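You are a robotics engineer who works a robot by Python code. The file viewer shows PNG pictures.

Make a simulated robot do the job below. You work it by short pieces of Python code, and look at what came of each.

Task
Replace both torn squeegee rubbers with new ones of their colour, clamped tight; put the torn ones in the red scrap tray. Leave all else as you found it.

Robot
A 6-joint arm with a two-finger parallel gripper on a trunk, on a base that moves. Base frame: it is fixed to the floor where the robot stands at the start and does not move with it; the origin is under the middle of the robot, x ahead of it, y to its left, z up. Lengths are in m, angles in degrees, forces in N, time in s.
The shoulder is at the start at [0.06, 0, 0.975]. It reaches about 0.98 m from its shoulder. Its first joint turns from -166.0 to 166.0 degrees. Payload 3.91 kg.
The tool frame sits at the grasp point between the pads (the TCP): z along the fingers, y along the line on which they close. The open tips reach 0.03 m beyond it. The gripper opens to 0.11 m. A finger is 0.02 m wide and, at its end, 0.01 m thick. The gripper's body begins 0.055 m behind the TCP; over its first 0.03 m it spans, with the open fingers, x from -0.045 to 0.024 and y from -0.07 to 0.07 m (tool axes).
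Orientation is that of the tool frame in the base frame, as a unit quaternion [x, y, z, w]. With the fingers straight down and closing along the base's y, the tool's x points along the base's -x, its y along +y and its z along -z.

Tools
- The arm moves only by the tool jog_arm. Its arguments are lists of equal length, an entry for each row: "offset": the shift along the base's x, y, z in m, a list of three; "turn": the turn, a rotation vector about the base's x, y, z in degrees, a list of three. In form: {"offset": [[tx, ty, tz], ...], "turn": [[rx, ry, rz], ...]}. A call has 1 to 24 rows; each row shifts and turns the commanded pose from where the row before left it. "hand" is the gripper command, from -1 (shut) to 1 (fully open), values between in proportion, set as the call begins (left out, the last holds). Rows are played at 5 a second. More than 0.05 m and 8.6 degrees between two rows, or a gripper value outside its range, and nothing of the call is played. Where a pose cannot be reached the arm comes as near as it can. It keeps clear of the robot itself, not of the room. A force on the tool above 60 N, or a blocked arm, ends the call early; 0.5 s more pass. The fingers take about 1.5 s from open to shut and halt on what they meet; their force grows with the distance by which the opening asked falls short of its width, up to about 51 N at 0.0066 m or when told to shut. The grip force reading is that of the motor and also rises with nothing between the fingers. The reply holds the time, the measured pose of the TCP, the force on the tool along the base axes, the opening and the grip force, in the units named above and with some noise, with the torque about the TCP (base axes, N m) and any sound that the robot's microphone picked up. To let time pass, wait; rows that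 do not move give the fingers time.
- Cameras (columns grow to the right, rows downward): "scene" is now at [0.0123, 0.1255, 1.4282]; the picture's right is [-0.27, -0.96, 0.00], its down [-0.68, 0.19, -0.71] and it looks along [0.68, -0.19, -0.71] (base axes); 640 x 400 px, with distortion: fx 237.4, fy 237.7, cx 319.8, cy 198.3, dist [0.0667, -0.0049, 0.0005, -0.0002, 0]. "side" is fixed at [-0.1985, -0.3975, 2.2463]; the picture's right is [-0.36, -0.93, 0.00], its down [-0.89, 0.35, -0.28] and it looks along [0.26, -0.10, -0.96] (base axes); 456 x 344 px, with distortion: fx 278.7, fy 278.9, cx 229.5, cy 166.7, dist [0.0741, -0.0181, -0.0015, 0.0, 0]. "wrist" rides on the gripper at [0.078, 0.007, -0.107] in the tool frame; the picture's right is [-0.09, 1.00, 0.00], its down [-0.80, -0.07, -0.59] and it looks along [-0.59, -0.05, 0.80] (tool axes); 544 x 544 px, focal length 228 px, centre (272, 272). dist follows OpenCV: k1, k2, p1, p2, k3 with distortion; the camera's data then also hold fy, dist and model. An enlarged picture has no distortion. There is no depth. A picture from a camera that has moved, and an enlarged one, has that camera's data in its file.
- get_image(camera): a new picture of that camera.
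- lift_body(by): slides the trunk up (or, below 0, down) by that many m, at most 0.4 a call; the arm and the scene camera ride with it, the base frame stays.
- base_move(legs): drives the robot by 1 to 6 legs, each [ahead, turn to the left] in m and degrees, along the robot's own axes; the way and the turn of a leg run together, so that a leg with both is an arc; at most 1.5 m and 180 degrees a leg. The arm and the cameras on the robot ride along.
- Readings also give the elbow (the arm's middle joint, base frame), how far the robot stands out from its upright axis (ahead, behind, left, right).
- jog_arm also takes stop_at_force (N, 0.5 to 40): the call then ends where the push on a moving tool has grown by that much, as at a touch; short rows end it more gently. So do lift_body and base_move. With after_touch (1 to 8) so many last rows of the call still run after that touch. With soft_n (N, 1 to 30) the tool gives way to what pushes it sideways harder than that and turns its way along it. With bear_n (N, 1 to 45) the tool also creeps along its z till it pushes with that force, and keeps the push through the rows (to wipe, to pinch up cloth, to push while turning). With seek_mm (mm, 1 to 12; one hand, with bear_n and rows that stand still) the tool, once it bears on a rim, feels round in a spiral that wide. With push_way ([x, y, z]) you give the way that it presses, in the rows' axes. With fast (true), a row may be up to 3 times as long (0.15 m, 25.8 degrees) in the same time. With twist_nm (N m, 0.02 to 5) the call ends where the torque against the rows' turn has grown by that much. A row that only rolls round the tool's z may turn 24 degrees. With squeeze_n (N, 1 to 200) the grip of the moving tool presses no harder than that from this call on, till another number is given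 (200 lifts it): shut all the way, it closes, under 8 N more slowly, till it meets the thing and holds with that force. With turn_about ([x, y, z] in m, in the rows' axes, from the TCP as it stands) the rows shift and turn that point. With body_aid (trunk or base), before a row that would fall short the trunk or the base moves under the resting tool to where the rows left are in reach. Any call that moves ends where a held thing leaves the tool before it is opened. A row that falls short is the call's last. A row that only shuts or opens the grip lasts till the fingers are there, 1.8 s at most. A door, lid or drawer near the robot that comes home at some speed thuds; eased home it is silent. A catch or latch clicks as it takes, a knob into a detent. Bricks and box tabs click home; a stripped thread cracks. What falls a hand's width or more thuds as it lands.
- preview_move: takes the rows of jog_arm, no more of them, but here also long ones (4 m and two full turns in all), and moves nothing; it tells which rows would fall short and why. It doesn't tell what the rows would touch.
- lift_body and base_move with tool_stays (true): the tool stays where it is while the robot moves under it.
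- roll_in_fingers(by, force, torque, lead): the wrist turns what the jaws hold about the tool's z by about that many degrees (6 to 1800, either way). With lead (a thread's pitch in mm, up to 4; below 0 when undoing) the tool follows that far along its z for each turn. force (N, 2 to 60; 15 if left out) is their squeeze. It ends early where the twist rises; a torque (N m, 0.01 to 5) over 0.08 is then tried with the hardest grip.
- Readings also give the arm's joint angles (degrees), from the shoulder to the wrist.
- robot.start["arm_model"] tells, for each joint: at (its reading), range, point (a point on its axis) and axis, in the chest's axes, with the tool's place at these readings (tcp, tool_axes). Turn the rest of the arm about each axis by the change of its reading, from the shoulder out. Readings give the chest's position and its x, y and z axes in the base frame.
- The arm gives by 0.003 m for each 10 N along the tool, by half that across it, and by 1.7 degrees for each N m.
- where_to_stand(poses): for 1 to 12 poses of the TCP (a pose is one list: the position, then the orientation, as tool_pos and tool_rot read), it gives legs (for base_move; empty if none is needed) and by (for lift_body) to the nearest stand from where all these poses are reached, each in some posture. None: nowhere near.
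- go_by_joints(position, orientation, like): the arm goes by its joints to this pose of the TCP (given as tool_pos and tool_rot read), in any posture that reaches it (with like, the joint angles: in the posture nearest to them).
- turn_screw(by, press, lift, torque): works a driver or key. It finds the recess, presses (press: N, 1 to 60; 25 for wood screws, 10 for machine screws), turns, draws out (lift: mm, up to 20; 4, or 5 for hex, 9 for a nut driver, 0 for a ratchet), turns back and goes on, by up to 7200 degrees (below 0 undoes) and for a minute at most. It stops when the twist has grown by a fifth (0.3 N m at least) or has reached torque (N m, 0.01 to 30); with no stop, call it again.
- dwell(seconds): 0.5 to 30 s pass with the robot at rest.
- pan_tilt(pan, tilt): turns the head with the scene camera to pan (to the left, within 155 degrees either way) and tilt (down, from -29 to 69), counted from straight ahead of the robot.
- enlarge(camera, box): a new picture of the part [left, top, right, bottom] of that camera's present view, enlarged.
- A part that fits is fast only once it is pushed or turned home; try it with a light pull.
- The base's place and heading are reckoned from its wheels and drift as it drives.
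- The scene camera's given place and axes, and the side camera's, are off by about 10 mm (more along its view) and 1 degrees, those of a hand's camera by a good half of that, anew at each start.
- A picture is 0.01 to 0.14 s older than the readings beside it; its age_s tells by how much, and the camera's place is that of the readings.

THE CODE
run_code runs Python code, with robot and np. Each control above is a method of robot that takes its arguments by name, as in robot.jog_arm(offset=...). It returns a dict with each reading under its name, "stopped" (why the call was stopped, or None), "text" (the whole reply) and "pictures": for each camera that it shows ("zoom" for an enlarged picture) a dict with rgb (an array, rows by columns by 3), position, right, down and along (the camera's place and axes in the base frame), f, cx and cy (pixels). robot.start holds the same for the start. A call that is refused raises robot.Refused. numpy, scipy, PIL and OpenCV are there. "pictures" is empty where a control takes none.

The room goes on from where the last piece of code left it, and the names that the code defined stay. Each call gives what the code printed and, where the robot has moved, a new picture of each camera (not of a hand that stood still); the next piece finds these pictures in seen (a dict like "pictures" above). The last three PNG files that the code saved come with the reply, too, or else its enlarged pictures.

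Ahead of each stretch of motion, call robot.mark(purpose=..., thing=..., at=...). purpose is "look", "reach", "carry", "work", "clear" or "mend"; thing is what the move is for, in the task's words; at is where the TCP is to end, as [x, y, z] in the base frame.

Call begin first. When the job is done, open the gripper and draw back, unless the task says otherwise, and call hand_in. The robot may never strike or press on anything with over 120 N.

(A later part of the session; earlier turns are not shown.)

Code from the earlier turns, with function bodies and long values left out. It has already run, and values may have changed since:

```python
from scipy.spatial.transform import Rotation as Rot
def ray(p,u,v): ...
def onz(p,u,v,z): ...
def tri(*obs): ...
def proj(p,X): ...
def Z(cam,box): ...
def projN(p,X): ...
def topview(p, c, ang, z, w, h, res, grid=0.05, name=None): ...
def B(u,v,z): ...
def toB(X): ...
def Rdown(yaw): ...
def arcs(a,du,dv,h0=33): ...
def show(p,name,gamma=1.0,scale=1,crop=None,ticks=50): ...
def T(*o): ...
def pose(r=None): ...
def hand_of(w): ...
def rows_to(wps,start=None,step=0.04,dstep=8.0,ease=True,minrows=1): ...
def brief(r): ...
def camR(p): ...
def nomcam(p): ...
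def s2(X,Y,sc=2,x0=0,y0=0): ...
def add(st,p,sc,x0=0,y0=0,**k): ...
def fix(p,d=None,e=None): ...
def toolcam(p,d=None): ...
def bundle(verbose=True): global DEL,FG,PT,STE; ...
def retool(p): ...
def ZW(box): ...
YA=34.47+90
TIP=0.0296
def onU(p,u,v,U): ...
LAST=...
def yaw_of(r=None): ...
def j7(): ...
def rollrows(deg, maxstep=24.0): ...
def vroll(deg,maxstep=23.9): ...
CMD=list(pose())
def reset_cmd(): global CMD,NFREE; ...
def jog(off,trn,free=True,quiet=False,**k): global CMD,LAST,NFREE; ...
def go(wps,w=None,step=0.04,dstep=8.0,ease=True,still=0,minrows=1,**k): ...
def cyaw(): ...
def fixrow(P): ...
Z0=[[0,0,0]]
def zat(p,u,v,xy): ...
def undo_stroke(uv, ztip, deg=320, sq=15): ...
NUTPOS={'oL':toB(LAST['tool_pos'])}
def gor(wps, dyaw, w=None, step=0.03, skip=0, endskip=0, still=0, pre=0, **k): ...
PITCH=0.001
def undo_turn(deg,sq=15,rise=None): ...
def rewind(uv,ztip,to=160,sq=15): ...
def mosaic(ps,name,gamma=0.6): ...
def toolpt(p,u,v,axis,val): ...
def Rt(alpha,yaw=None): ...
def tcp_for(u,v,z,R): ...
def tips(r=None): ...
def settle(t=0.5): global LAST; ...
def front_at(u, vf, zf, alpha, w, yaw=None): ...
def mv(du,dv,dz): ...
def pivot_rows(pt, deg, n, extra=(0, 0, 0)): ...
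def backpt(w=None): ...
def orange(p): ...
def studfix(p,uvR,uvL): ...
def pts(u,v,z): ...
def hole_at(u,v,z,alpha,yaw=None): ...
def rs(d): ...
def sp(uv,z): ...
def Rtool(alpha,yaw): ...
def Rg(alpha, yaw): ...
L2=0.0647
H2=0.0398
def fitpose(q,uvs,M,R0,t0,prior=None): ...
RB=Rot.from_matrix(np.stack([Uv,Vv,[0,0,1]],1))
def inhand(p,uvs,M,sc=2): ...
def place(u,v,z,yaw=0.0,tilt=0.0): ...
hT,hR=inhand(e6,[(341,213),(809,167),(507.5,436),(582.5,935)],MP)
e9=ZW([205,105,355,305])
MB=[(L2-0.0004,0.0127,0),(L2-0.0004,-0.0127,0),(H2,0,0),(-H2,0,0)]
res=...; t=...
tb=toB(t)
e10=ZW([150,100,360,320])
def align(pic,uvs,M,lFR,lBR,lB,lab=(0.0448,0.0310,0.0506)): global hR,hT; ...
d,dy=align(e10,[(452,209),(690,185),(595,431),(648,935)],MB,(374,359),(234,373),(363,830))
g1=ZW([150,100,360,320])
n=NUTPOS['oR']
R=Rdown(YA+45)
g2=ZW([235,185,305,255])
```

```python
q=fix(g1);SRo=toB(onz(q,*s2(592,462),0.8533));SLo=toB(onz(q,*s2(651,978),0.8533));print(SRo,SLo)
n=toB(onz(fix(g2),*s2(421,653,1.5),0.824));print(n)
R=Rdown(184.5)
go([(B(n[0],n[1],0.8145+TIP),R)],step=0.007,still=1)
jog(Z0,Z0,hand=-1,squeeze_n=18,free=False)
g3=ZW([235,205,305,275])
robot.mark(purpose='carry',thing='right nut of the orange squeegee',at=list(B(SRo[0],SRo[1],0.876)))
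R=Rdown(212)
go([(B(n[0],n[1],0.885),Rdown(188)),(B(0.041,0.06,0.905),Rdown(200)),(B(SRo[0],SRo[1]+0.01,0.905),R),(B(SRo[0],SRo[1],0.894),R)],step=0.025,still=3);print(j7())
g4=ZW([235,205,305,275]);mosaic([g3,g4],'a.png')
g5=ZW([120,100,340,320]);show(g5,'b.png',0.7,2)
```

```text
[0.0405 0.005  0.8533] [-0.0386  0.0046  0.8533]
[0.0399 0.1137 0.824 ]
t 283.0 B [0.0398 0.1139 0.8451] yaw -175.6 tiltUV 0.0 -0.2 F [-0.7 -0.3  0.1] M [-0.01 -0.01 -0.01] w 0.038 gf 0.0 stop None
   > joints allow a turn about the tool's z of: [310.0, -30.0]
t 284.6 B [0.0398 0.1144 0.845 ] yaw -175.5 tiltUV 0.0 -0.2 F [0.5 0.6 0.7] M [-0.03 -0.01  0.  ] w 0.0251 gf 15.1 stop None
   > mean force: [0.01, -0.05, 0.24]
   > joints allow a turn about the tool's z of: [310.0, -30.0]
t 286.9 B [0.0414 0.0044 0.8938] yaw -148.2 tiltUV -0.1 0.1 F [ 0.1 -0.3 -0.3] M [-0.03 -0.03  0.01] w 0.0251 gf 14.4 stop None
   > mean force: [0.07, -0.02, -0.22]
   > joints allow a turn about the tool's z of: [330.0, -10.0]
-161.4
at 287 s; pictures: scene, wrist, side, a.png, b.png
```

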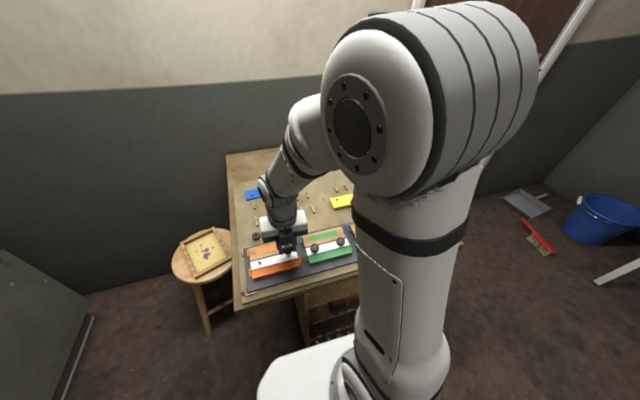

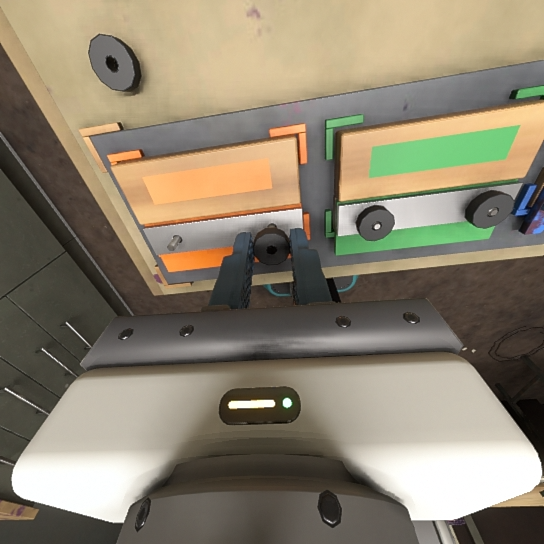

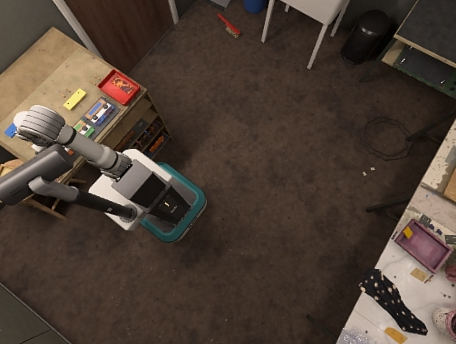

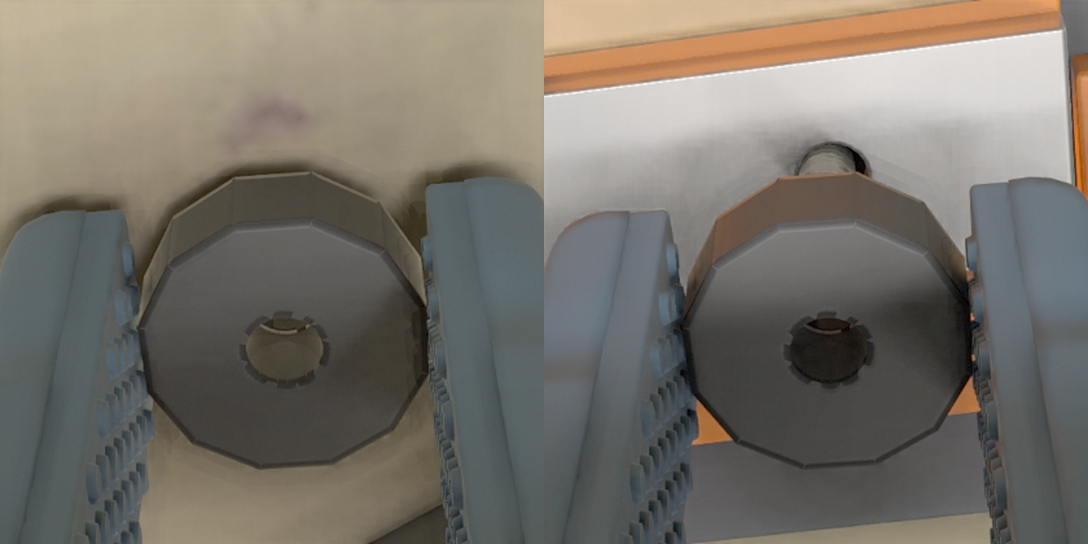

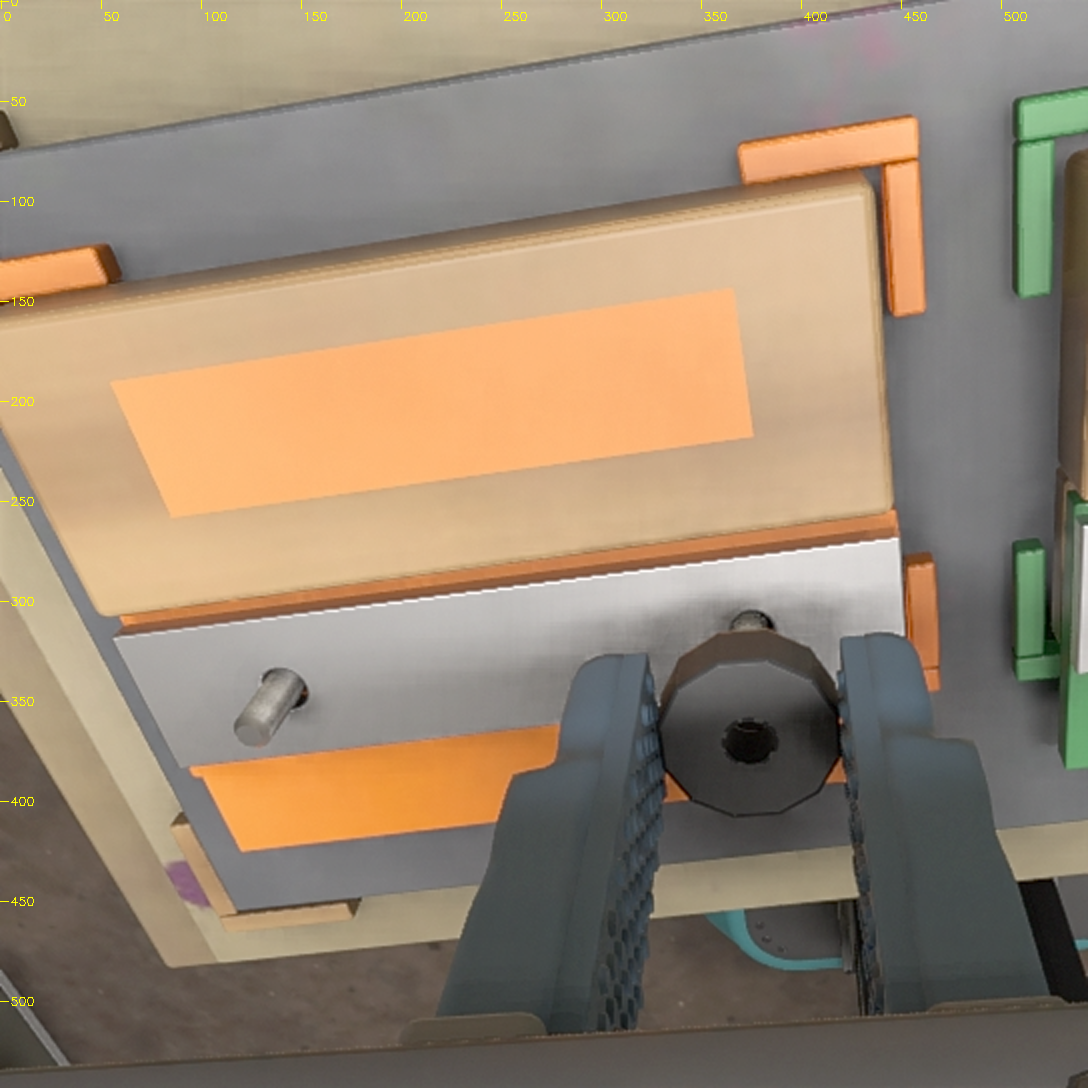

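```python
def studs_from_label(pic,lFR,lBR,lB,sc=2):
    q=fix(pic)
    a=toB(onz(q,*s2(*lFR,sc),0.8386));b=toB(onz(q,*s2(*lBR,sc),0.8386));c=toB(onz(q,*s2(*lB,sc),0.8386))
    yaw=np.arctan2(b[1]-c[1],b[0]-c[0]);Rz=Rot.from_euler('z',yaw)
    S=((a-Rz.apply([0.0448,0.031,0]))+(b-Rz.apply([0.0448,0.0506,0])))/2
    return S+Rz.apply([H2,0,0]),S-Rz.apply([H2,0,0])
sr,sl=studs_from_label(g5,(753,436),(734,288),(110,382));print(sr,sl,toB(onz(fix(g5),*s2(253,731),0.8533)))
nl=toolpt(g4,284,349,2,0.021);print('nut in tool',nl)
p,R=pose();nb=toB(p+R.apply(nl+[0,0,0.014]));print('nut bottom',nb,toB(CMD[0])-toB(p))
d=sr[:2]-nb[:2];print(d)
robot.mark(purpose='work',thing='right nut of the orange squeegee',at=list(B(sr[0],sr[1],0.873)))
jog([mv(d[0],d[1],-0.002)]+[mv(0,0,-0.002)]*10,Z0*11,stop_at_force=3.5,free=False)
g6=ZW([235,205,305,275]);mosaic([g4,g6],'a.png')
```

```text
[0.0409 0.0035 0.8386] [-0.0387  0.0036  0.8386] [-0.0373  0.0046  0.8533]
nut in tool [-0.0008  0.      0.021 ]
nut bottom [0.0414 0.0037 0.8588] [-0.0006  0.0004  0.0001]
[-0.0005 -0.0002]
t 289.6 B [0.0391 0.0057 0.8766] yaw -148.2 tiltUV -0.1 0.1 F [ 0.9 -0.3  0.5] M [-0.    0.01  0.  ] w 0.0251 gf 15.1 stop stopped in row 11: the force on the tool changed by as much as was asked; the commanded pose now lies on the row's line, as far along as the tool got
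   > joints allow a turn about the tool's z of: [330.0, -10.0]
   > stopped in row 11: the force on the tool changed by as much as was asked; the commanded pose now lies on the row's line, as far along as the tool got
WARN camera pose differs 0.003623686789439552
at 290 s; pictures: scene, wrist, side, a.png
```

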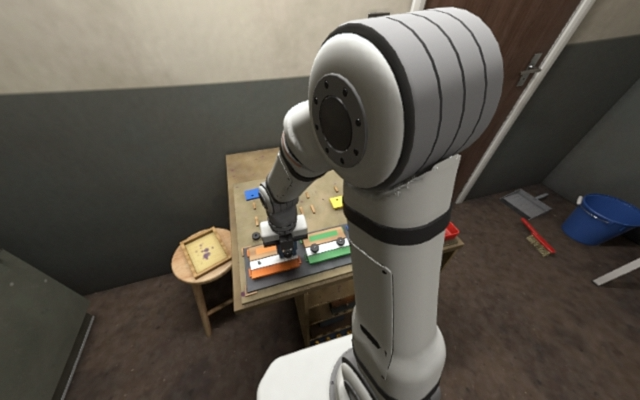

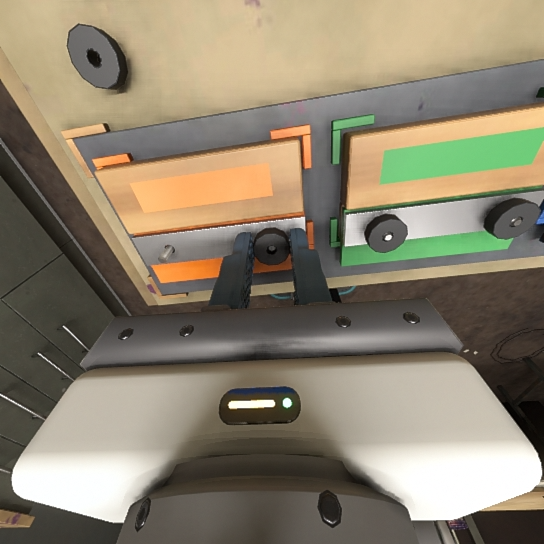

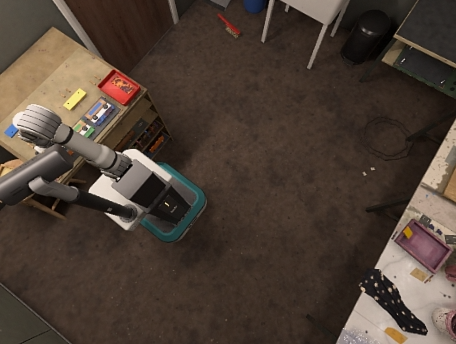

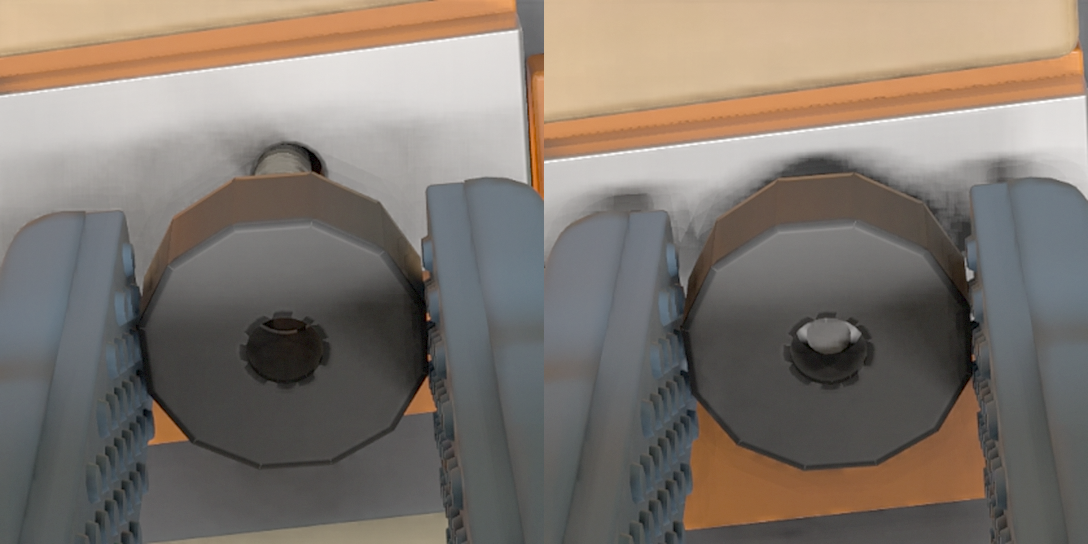

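```python
def do_turn(deg,sq=15,push=0.0,twist=0.15):
    o2,t2=vroll(-deg);n=len(o2)
    off=[[0,0,-(PITCH*deg/360)/n]]*n
    return jog(off,t2,free=False,twist_nm=twist,squeeze_n=sq)
def wind(uv,ztip,to=-160,sq=15,w=0.035):
    o1,t1=fixrow(B(uv[0],uv[1],ztip+TIP));o2,t2=vroll(-(to-j7()))
    jog(Z0*2+o1+o2,Z0*2+t1+t2,hand=hand_of(w),quiet=True)
    p=ZW([235,205,305,275])
    jog(Z0,Z0,hand=-1,squeeze_n=sq,free=False,quiet=True)
    return p
o1,t1=fixrow(B(0.040,0.003,0.8756));jog(o1,t1,free=False)
do_turn(160-j7())
h1=ZW([235,205,305,275])
h2=wind((0.040,0.002),0.8445)
do_turn(320)
h3=ZW([235,205,305,275]);mosaic([g6,h1,h2,h3],'a.png')
```

```text
t 290.0 B [0.041  0.0024 0.8774] yaw -148.2 tiltUV -0.0 0.3 F [-0.7  0.   3.2] M [ 0.01 -0.01 -0.04] w 0.0251 gf 15.2 stop None
   > joints allow a turn about the tool's z of: [330.0, -10.0]
t 293.3 B [0.0431 0.0022 0.8754] yaw -109.6 tiltUV -0.1 -0.1 F [0.8 0.2 3.2] M [ 0.02 -0.02  0.03] w 0.0251 gf 14.6 stop None
   > joints allow a turn about the tool's z of: [10.0, -330.0]
t 301.8 B [0.0417 0.001  0.8728] yaw -109.5 tiltUV -0.1 -0.2 F [-0.8 -0.8  3.7] M [ 0.01 -0.02  0.06] w 0.0254 gf 10.2 stop None
   > joints allow a turn about the tool's z of: [10.0, -330.0]
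at 302 s; pictures: scene, wrist, side, a.png
```

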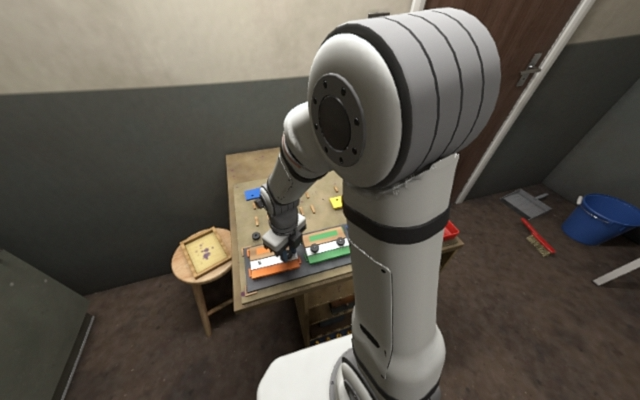

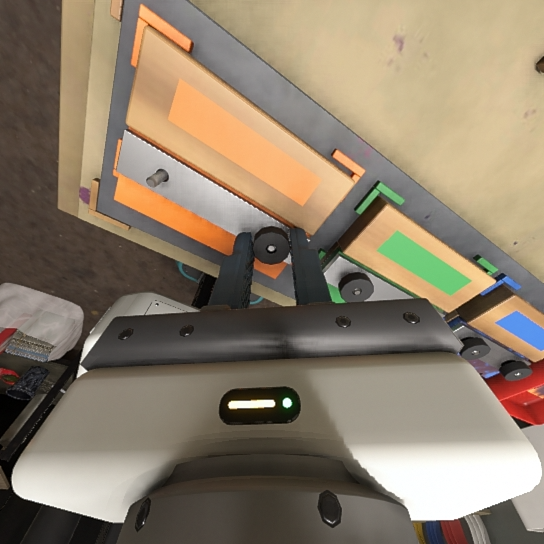

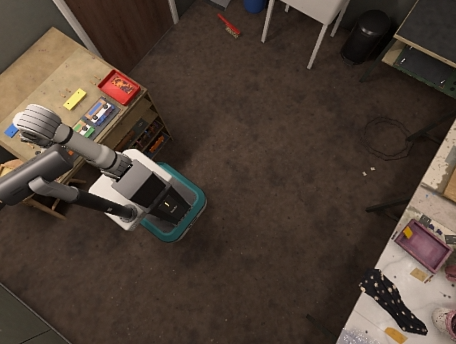

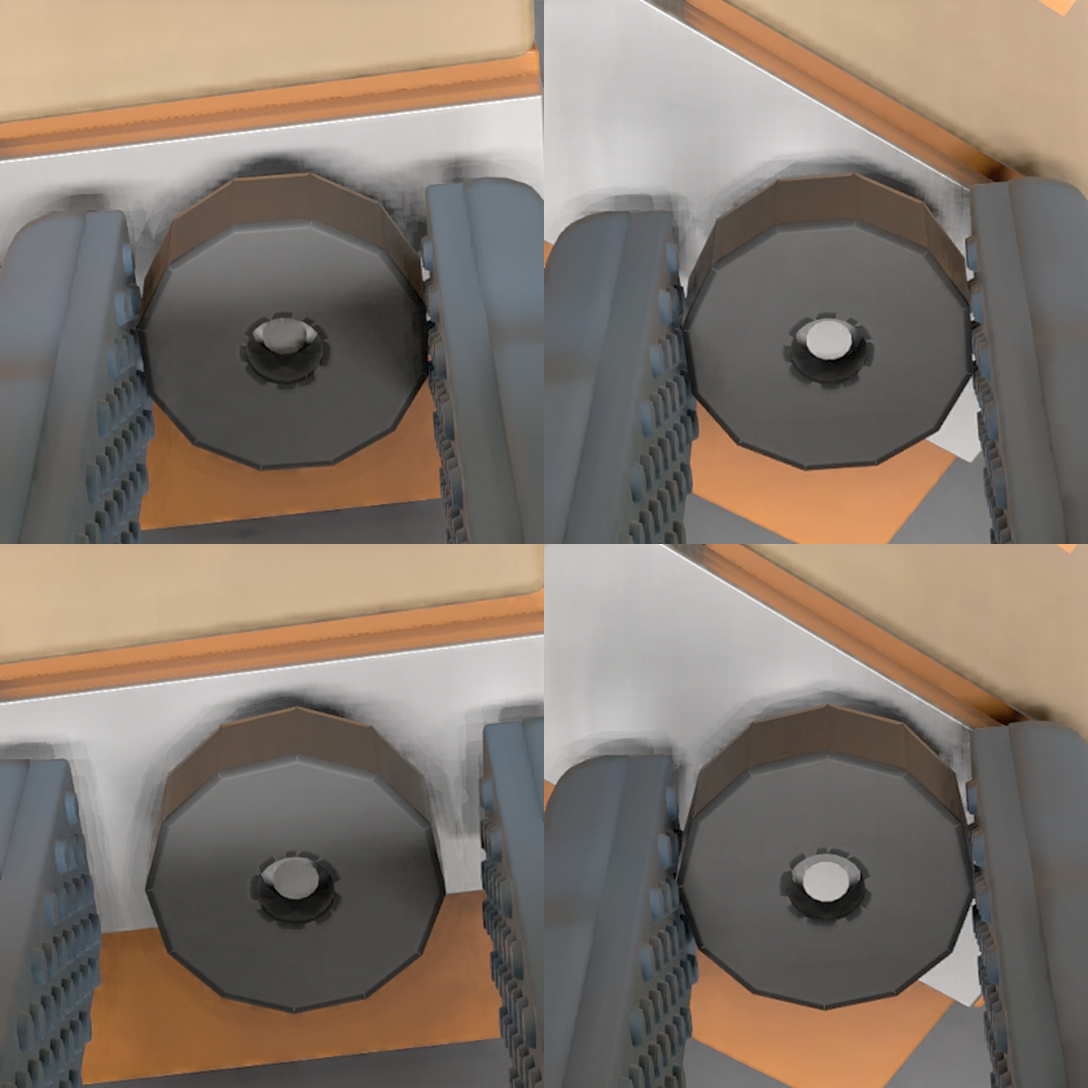

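```python
H=[]
H.append(wind((0.040,0.002),0.8438,to=j7()-315,sq=25))
r=do_turn(165-j7(),sq=25);H.append(ZW([235,205,305,275]))
if not r['stopped']:
    H.append(wind((0.040,0.002),0.843,to=j7()-330,sq=25))
    r=do_turn(165-j7(),sq=25);H.append(ZW([235,205,305,275]))
mosaic(H,'a.png')
```

```text
t 310.3 B [0.0411 0.0029 0.8724] yaw -115.2 tiltUV -0.2 -0.1 F [ 0.1 -0.7  0.7] M [-0.01  0.03  0.06] w 0.0248 gf 21.0 stop None
   > joints allow a turn about the tool's z of: [0.0, -330.0]
t 318.8 B [0.0406 0.0025 0.8705] yaw -114.3 tiltUV 0.1 -0.0 F [ 0.9 -0.5  1.6] M [ 0.04 -0.01  0.07] w 0.0233 gf 24.4 stop None
   > joints allow a turn about the tool's z of: [0.0, -330.0]
at 319 s; pictures: scene, wrist, side, a.png
```

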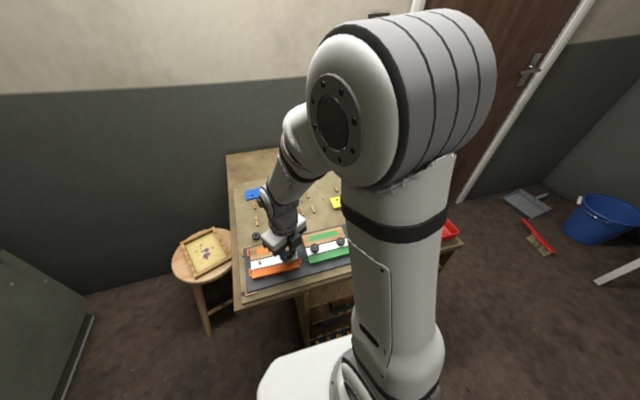

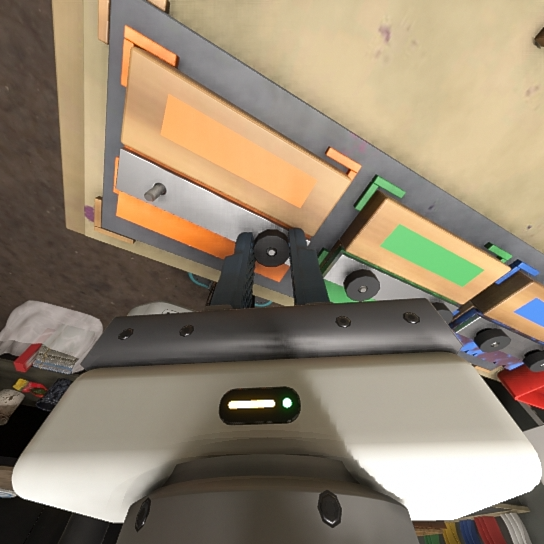

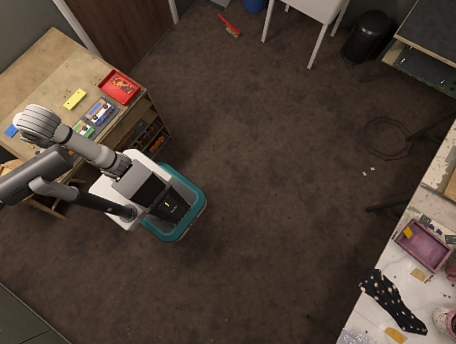

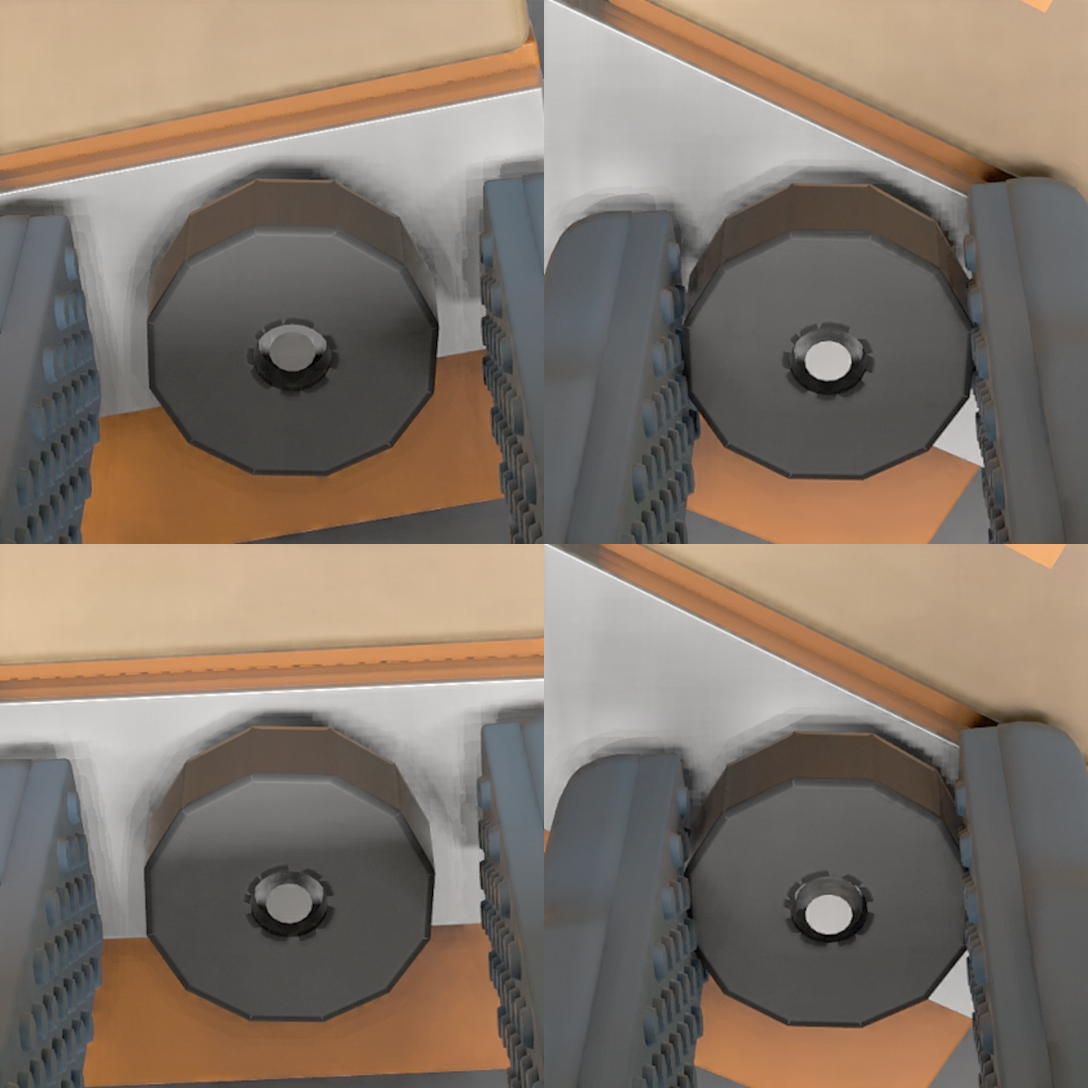

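```python
H=[wind((0.040,0.002),0.8425,to=j7()-240,sq=45)]
j0=j7()
o2,t2=vroll(-235,12)
r=jog([[0,0,-0.00003]]*len(o2),t2,free=False,twist_nm=0.3);print('turned',j7()-j0)
H.append(ZW([235,205,305,275]));mosaic(H,'a.png')
```

```text
WARN camera pose differs 0.003945432548598955
t 327.6 B [0.0405 0.003  0.8698] yaw -62.3 tiltUV 0.0 -0.1 F [ 1.4  0.6 -0.4] M [ 0.1   0.02 -0.17] w 0.0231 gf 38.4 stop stopped in row 17: the torque grew by the amount asked; the commanded pose is now the measured one
   > joints allow a turn about the tool's z of: [60.0, -280.0]
   > stopped in row 17: the torque grew by the amount asked; the commanded pose is now the measured one
turned 188.39999999999998
at 328 s; pictures: scene, wrist, side, a.png
```

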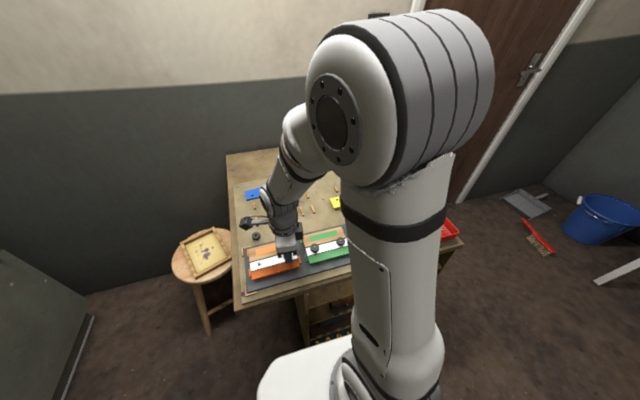

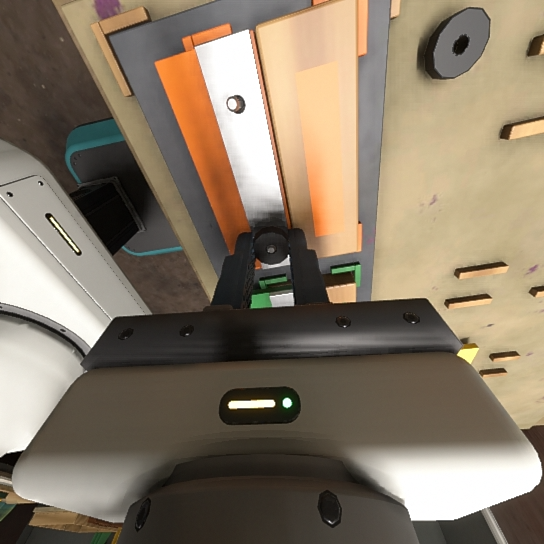

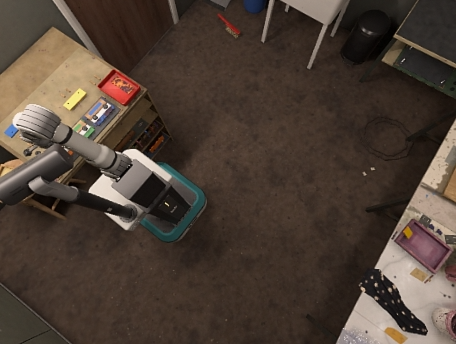

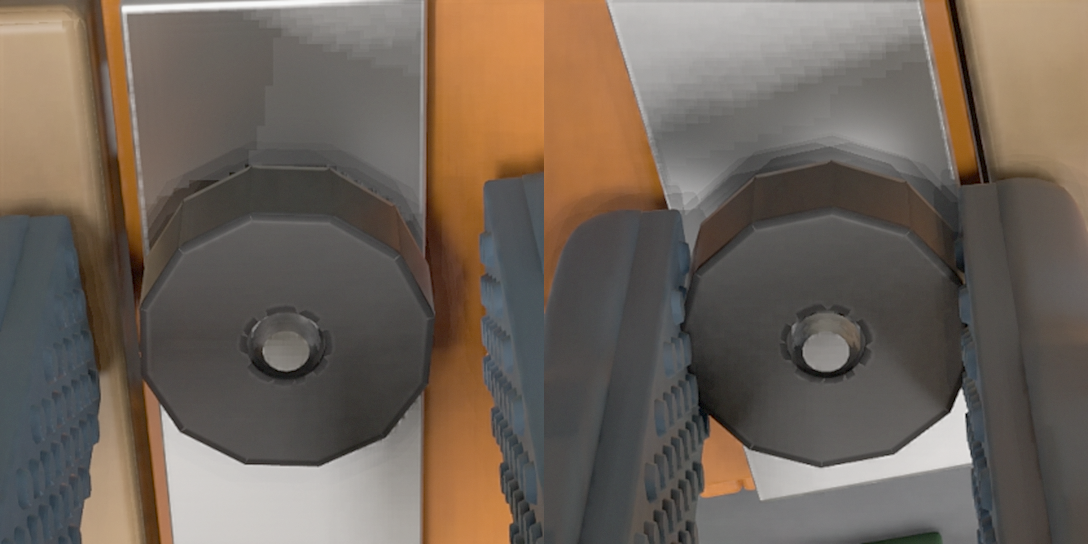

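```python
H=[]
for i in range(6):
    r=jog([[0,0,0]],[[0,0,-5]],free=False)
    if r['moment'][2]>0.33: break
H.append(ZW([235,205,305,275]));mosaic(H,'a.png')
```

```text
t 328.2 B [0.0407 0.0007 0.8707] yaw -66.5 tiltUV 0.0 0.0 F [-0.  -2.2  0.6] M [-0.   -0.02  0.26] w 0.0231 gf 38.6 stop None
   > joints allow a turn about the tool's z of: [50.0, -290.0]
t 328.7 B [0.0408 0.0006 0.8707] yaw -71.2 tiltUV 0.1 -0.2 F [-0.8 -3.2  0.9] M [-0.04  0.04  0.38] w 0.0231 gf 38.5 stop None
   > joints allow a turn about the tool's z of: [50.0, -290.0]
at 329 s; pictures: scene, wrist, side, a.png
```

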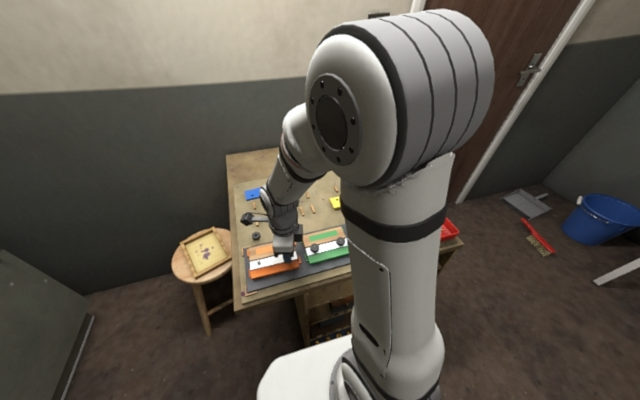

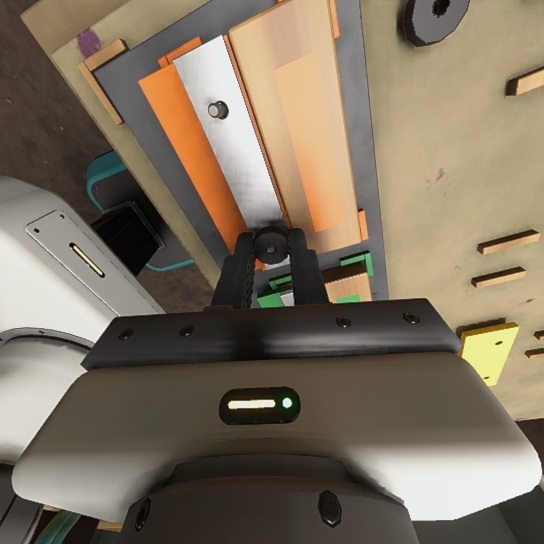

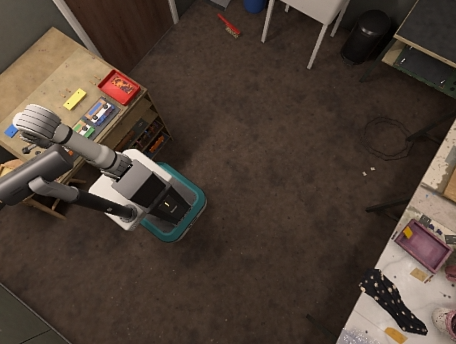

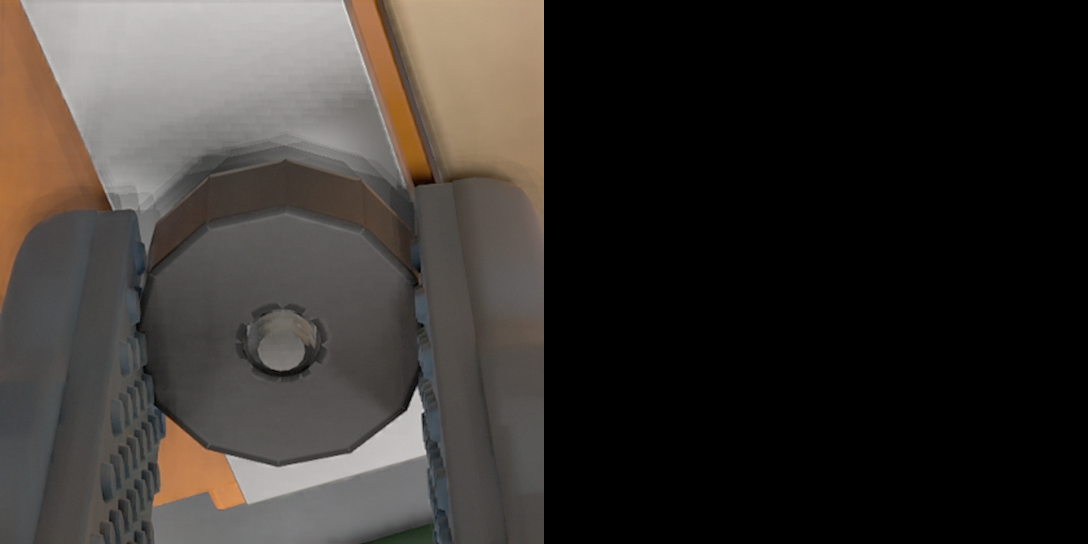

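```python
robot.mark(purpose='clear',thing='right nut of the orange squeegee',at=list(B(0.04,0.001,0.9)))
jog(Z0*2,Z0*2,hand=hand_of(0.038),free=False,quiet=True)
reset_cmd()
n=NUTPOS['oL']
robot.mark(purpose='reach',thing='left nut of the orange squeegee',at=list(B(n[0],n[1],0.8145+TIP)))
gor([B(0.0405,0.001,0.9),B(0.03,0.02,0.905),B(-0.03,0.10,0.895),B(n[0],n[1],0.878),B(n[0],n[1],0.86)],(178-cyaw())%360,skip=2,endskip=1,still=3,fast=True);print(j7())
g2=ZW([235,200,305,270]);show(g2,'b.png',0.7,1.5)
```

```text
t 333.2 B [-0.0396  0.1165  0.8587] yaw 177.9 tiltUV -0.1 0.1 F [-0.3 -0.5  1. ] M [-0.02  0.02 -0.01] w 0.038 gf 0.0 stop None
   > mean force: [0.08, -0.26, -0.46]
   > joints allow a turn about the tool's z of: [290.0, -50.0]
-121.9
at 333 s; pictures: scene, wrist, side, b.png
```

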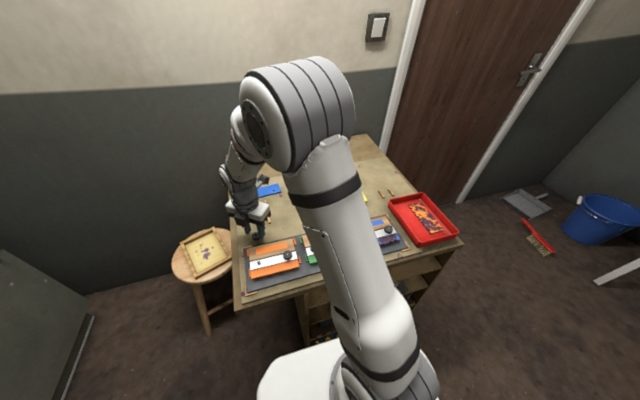

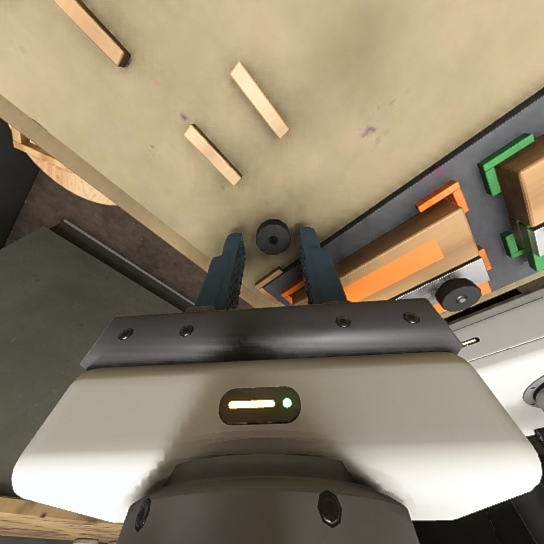

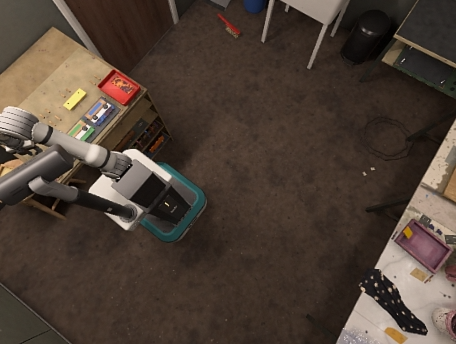

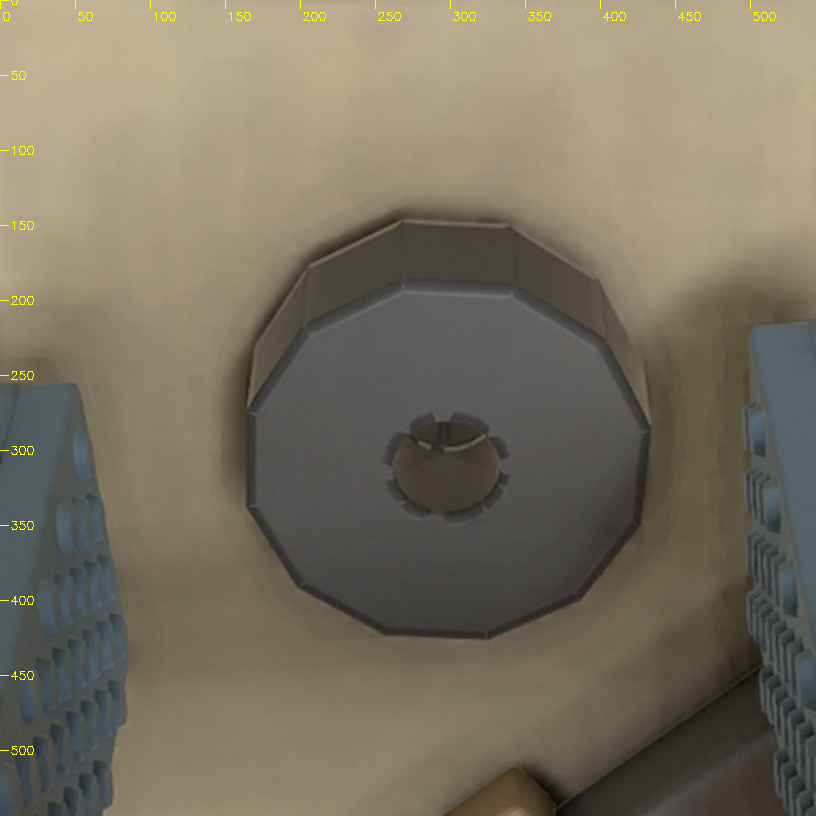

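```python
def pick_nut(n,yaw,stud,yaw2):
    go([(B(n[0],n[1],0.8145+TIP),Rdown(yaw))],step=0.007,still=1,quiet=True)
    jog(Z0,Z0,hand=-1,squeeze_n=18,free=False)
    zg=LAST['tool_pos'][2]
    robot.mark(purpose='carry',thing=THING,at=list(B(stud[0],stud[1],0.876)))
    R=Rdown(yaw2)
    go([(B(n[0],n[1],0.885),Rdown(yaw+(yaw2-yaw)*0.15)),(B(stud[0],0.06,0.905),Rdown((yaw+yaw2)/2)),(B(stud[0],stud[1]+0.01,0.905),R),(B(stud[0],stud[1],0.894),R)],step=0.025,still=3);print(j7())
    return zg-0.824
THING='left nut of the orange squeegee'
n=toB(onz(fix(g2),*s2(447,467,1.5),0.824));print(n)
hz=pick_nut(n,200,(-0.039,0.003),226)
g4=ZW([235,205,305,275]);show(g4,'a.png',0.6,1)
g5=ZW([200,110,430,340]);show(g5,'b.png',0.7,2)
```

```text
[-0.0391  0.1152  0.824 ]
t 336.2 B [-0.0415  0.1155  0.8444] yaw -159.9 tiltUV 0.1 -0.3 F [-0.8  0.2  0. ] M [-0.03 -0.02 -0.02] w 0.0251 gf 14.3 stop None
   > mean force: [-0.05, 0.09, 0.1]
   > joints allow a turn about the tool's z of: [310.0, -30.0]
t 338.5 B [-0.0395  0.0053  0.8929] yaw -134.4 tiltUV -0.1 0.1 F [-0.6 -0.5  0.7] M [-0.02  0.    0.  ] w 0.0251 gf 14.7 stop None
   > mean force: [0.0, -0.11, -0.31]
   > joints allow a turn about the tool's z of: [330.0, -10.0]
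-163.4
at 339 s; pictures: scene, wrist, side, a.png, b.png
```

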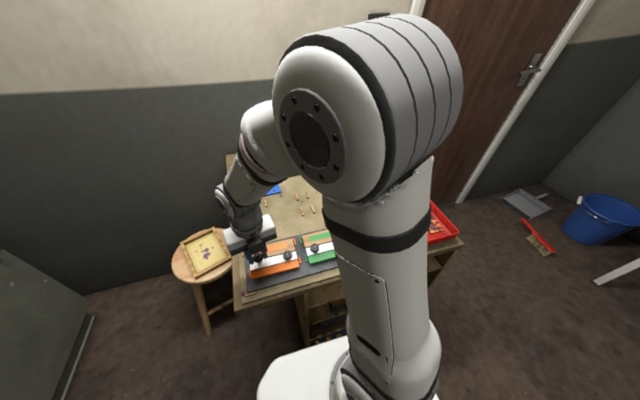

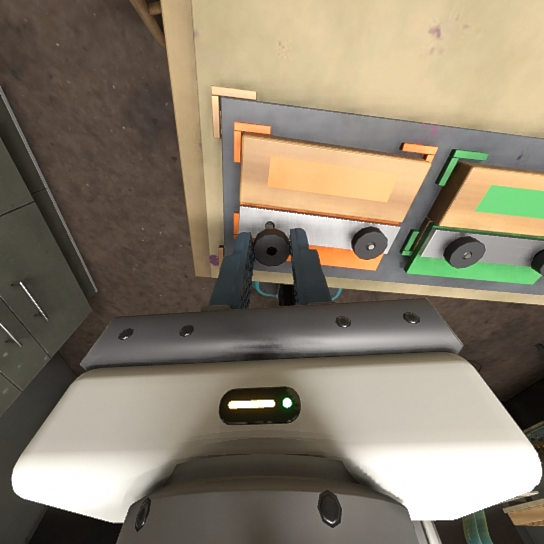

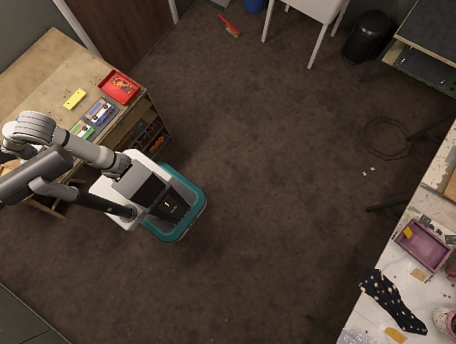

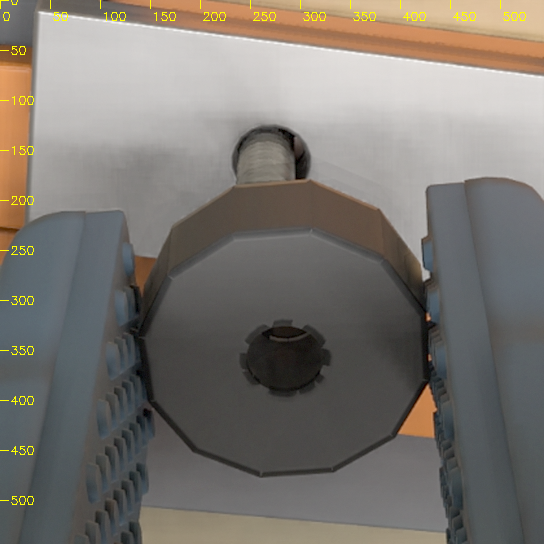

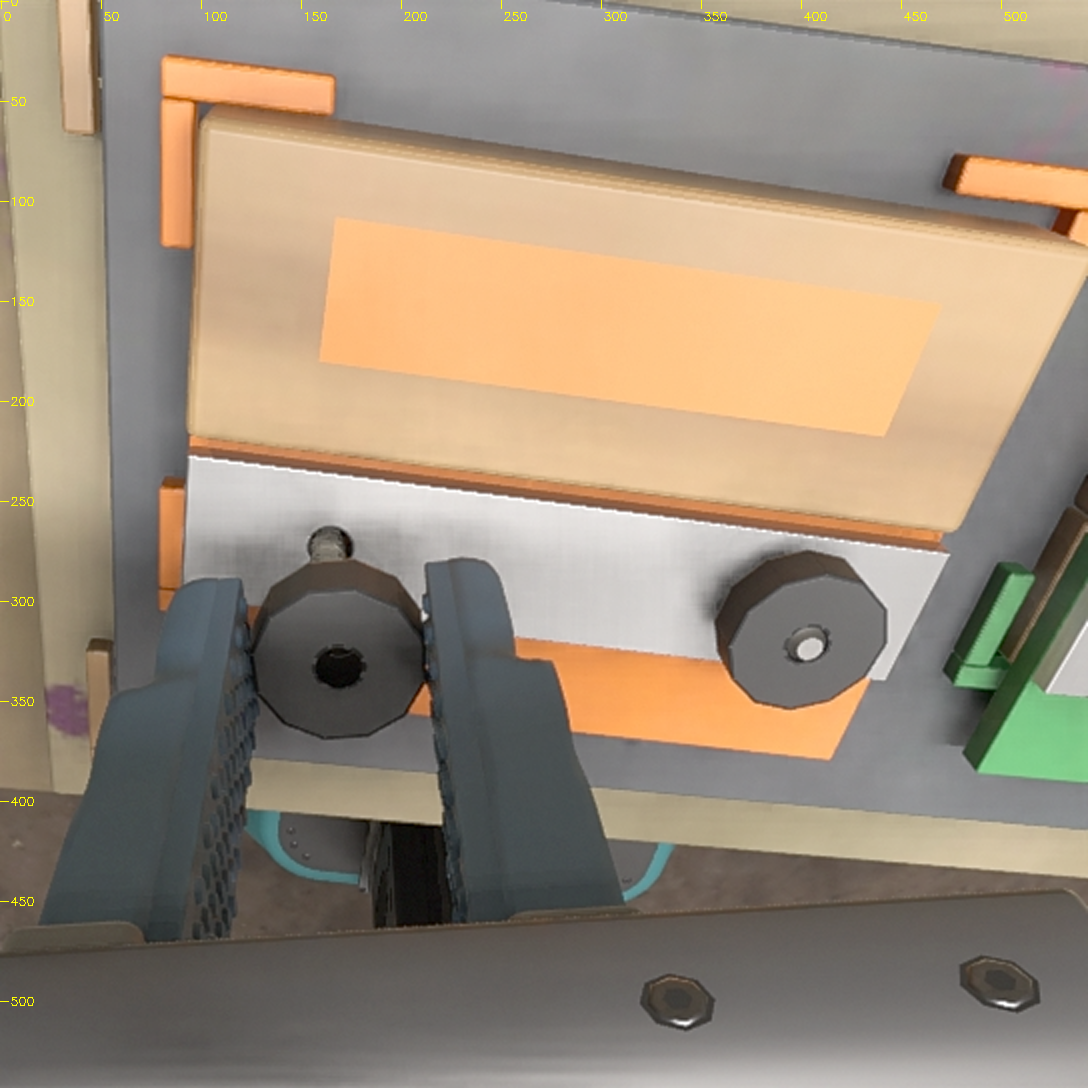

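```python
LABM={'FL':(-0.0446,0.031),'BL':(-0.0446,0.0506),'FR':(0.0448,0.031),'BR':(0.0448,0.0506)}
def studs_lab(pic,sc=2,**k):
    q=fix(pic);A=np.array([toB(onz(q,*s2(*uv,sc),0.8386))[:2] for uv in k.values()]);M=np.array([LABM[n] for n in k])
    a=A-A.mean(0);m=M-M.mean(0);yaw=np.arctan2((m[:,0]*a[:,1]-m[:,1]*a[:,0]).sum(),(m*a).sum())
    Rz=np.array([[np.cos(yaw),-np.sin(yaw)],[np.sin(yaw),np.cos(yaw)]]);S=A.mean(0)-Rz@M.mean(0)
    print('label fit',S*1000,np.degrees(yaw),'res',np.round(np.abs(a-m@Rz.T).max()*1000,2))
    return S+Rz@[H2,0],S-Rz@[H2,0]
def nut_on(stud,pic,uv,hz):
    nl=toolpt(pic,*uv,2,hz);p,R=pose();nb=toB(p+R.apply(nl+[0,0,0.014]))
    d=np.array(stud[:2])-nb[:2];c=(toB(CMD[0])-toB(p))[:2];print('nut in tool',nl*1000,'bottom',nb*1000,'d',d*1000,'cmd-meas',c*1000)
    d=d-0.5*c
    robot.mark(purpose='work',thing=THING,at=list(B(stud[0],stud[1],0.873)))
    return jog([mv(d[0],d[1],-0.002)]+[mv(0,0,-0.002)]*10,Z0*11,stop_at_force=3.5,free=False)
sr,sl=studs_lab(g5,FL=(320,361),BL=(336,217),FR=(884,437),BR=(941,303));print(sr,sl,toB(onz(fix(g5),*s2(810,645),0.8533)),toB(onz(fix(g4),271,160,0.838)))
nut_on(sl,g4,(285,358),hz)
g6=ZW([235,205,305,275]);mosaic([g4,g6],'a.png')
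```

```text
label fit [-2.2335  4.8093] -1.3511278840081637 res 0.39
[0.0376 0.0039] [-0.042   0.0057] [0.037  0.0049 0.8533] [-0.041   0.0064  0.838 ]
nut in tool [-1.3103  0.08   20.4   ] bottom [-39.1833   4.1018 858.4966] d [-2.8391  1.646 ] cmd-meas [ 0.3005 -1.4888]
t 340.2 B [-0.04    0.0054  0.8863] yaw -134.4 tiltUV -0.1 0.1 F [ 0.1 -0.6  0.1] M [-0.02  0.01  0.01] w 0.0251 gf 14.5 stop stopped in row 6: the force on the tool changed by as much as was asked; the commanded pose now lies on the row's line, as far along as the tool got
   > joints allow a turn about the tool's z of: [330.0, -10.0]
   > stopped in row 6: the force on the tool changed by as much as was asked; the commanded pose now lies on the row's line, as far along as the tool got
at 340 s; pictures: scene, wrist, side, a.png
```

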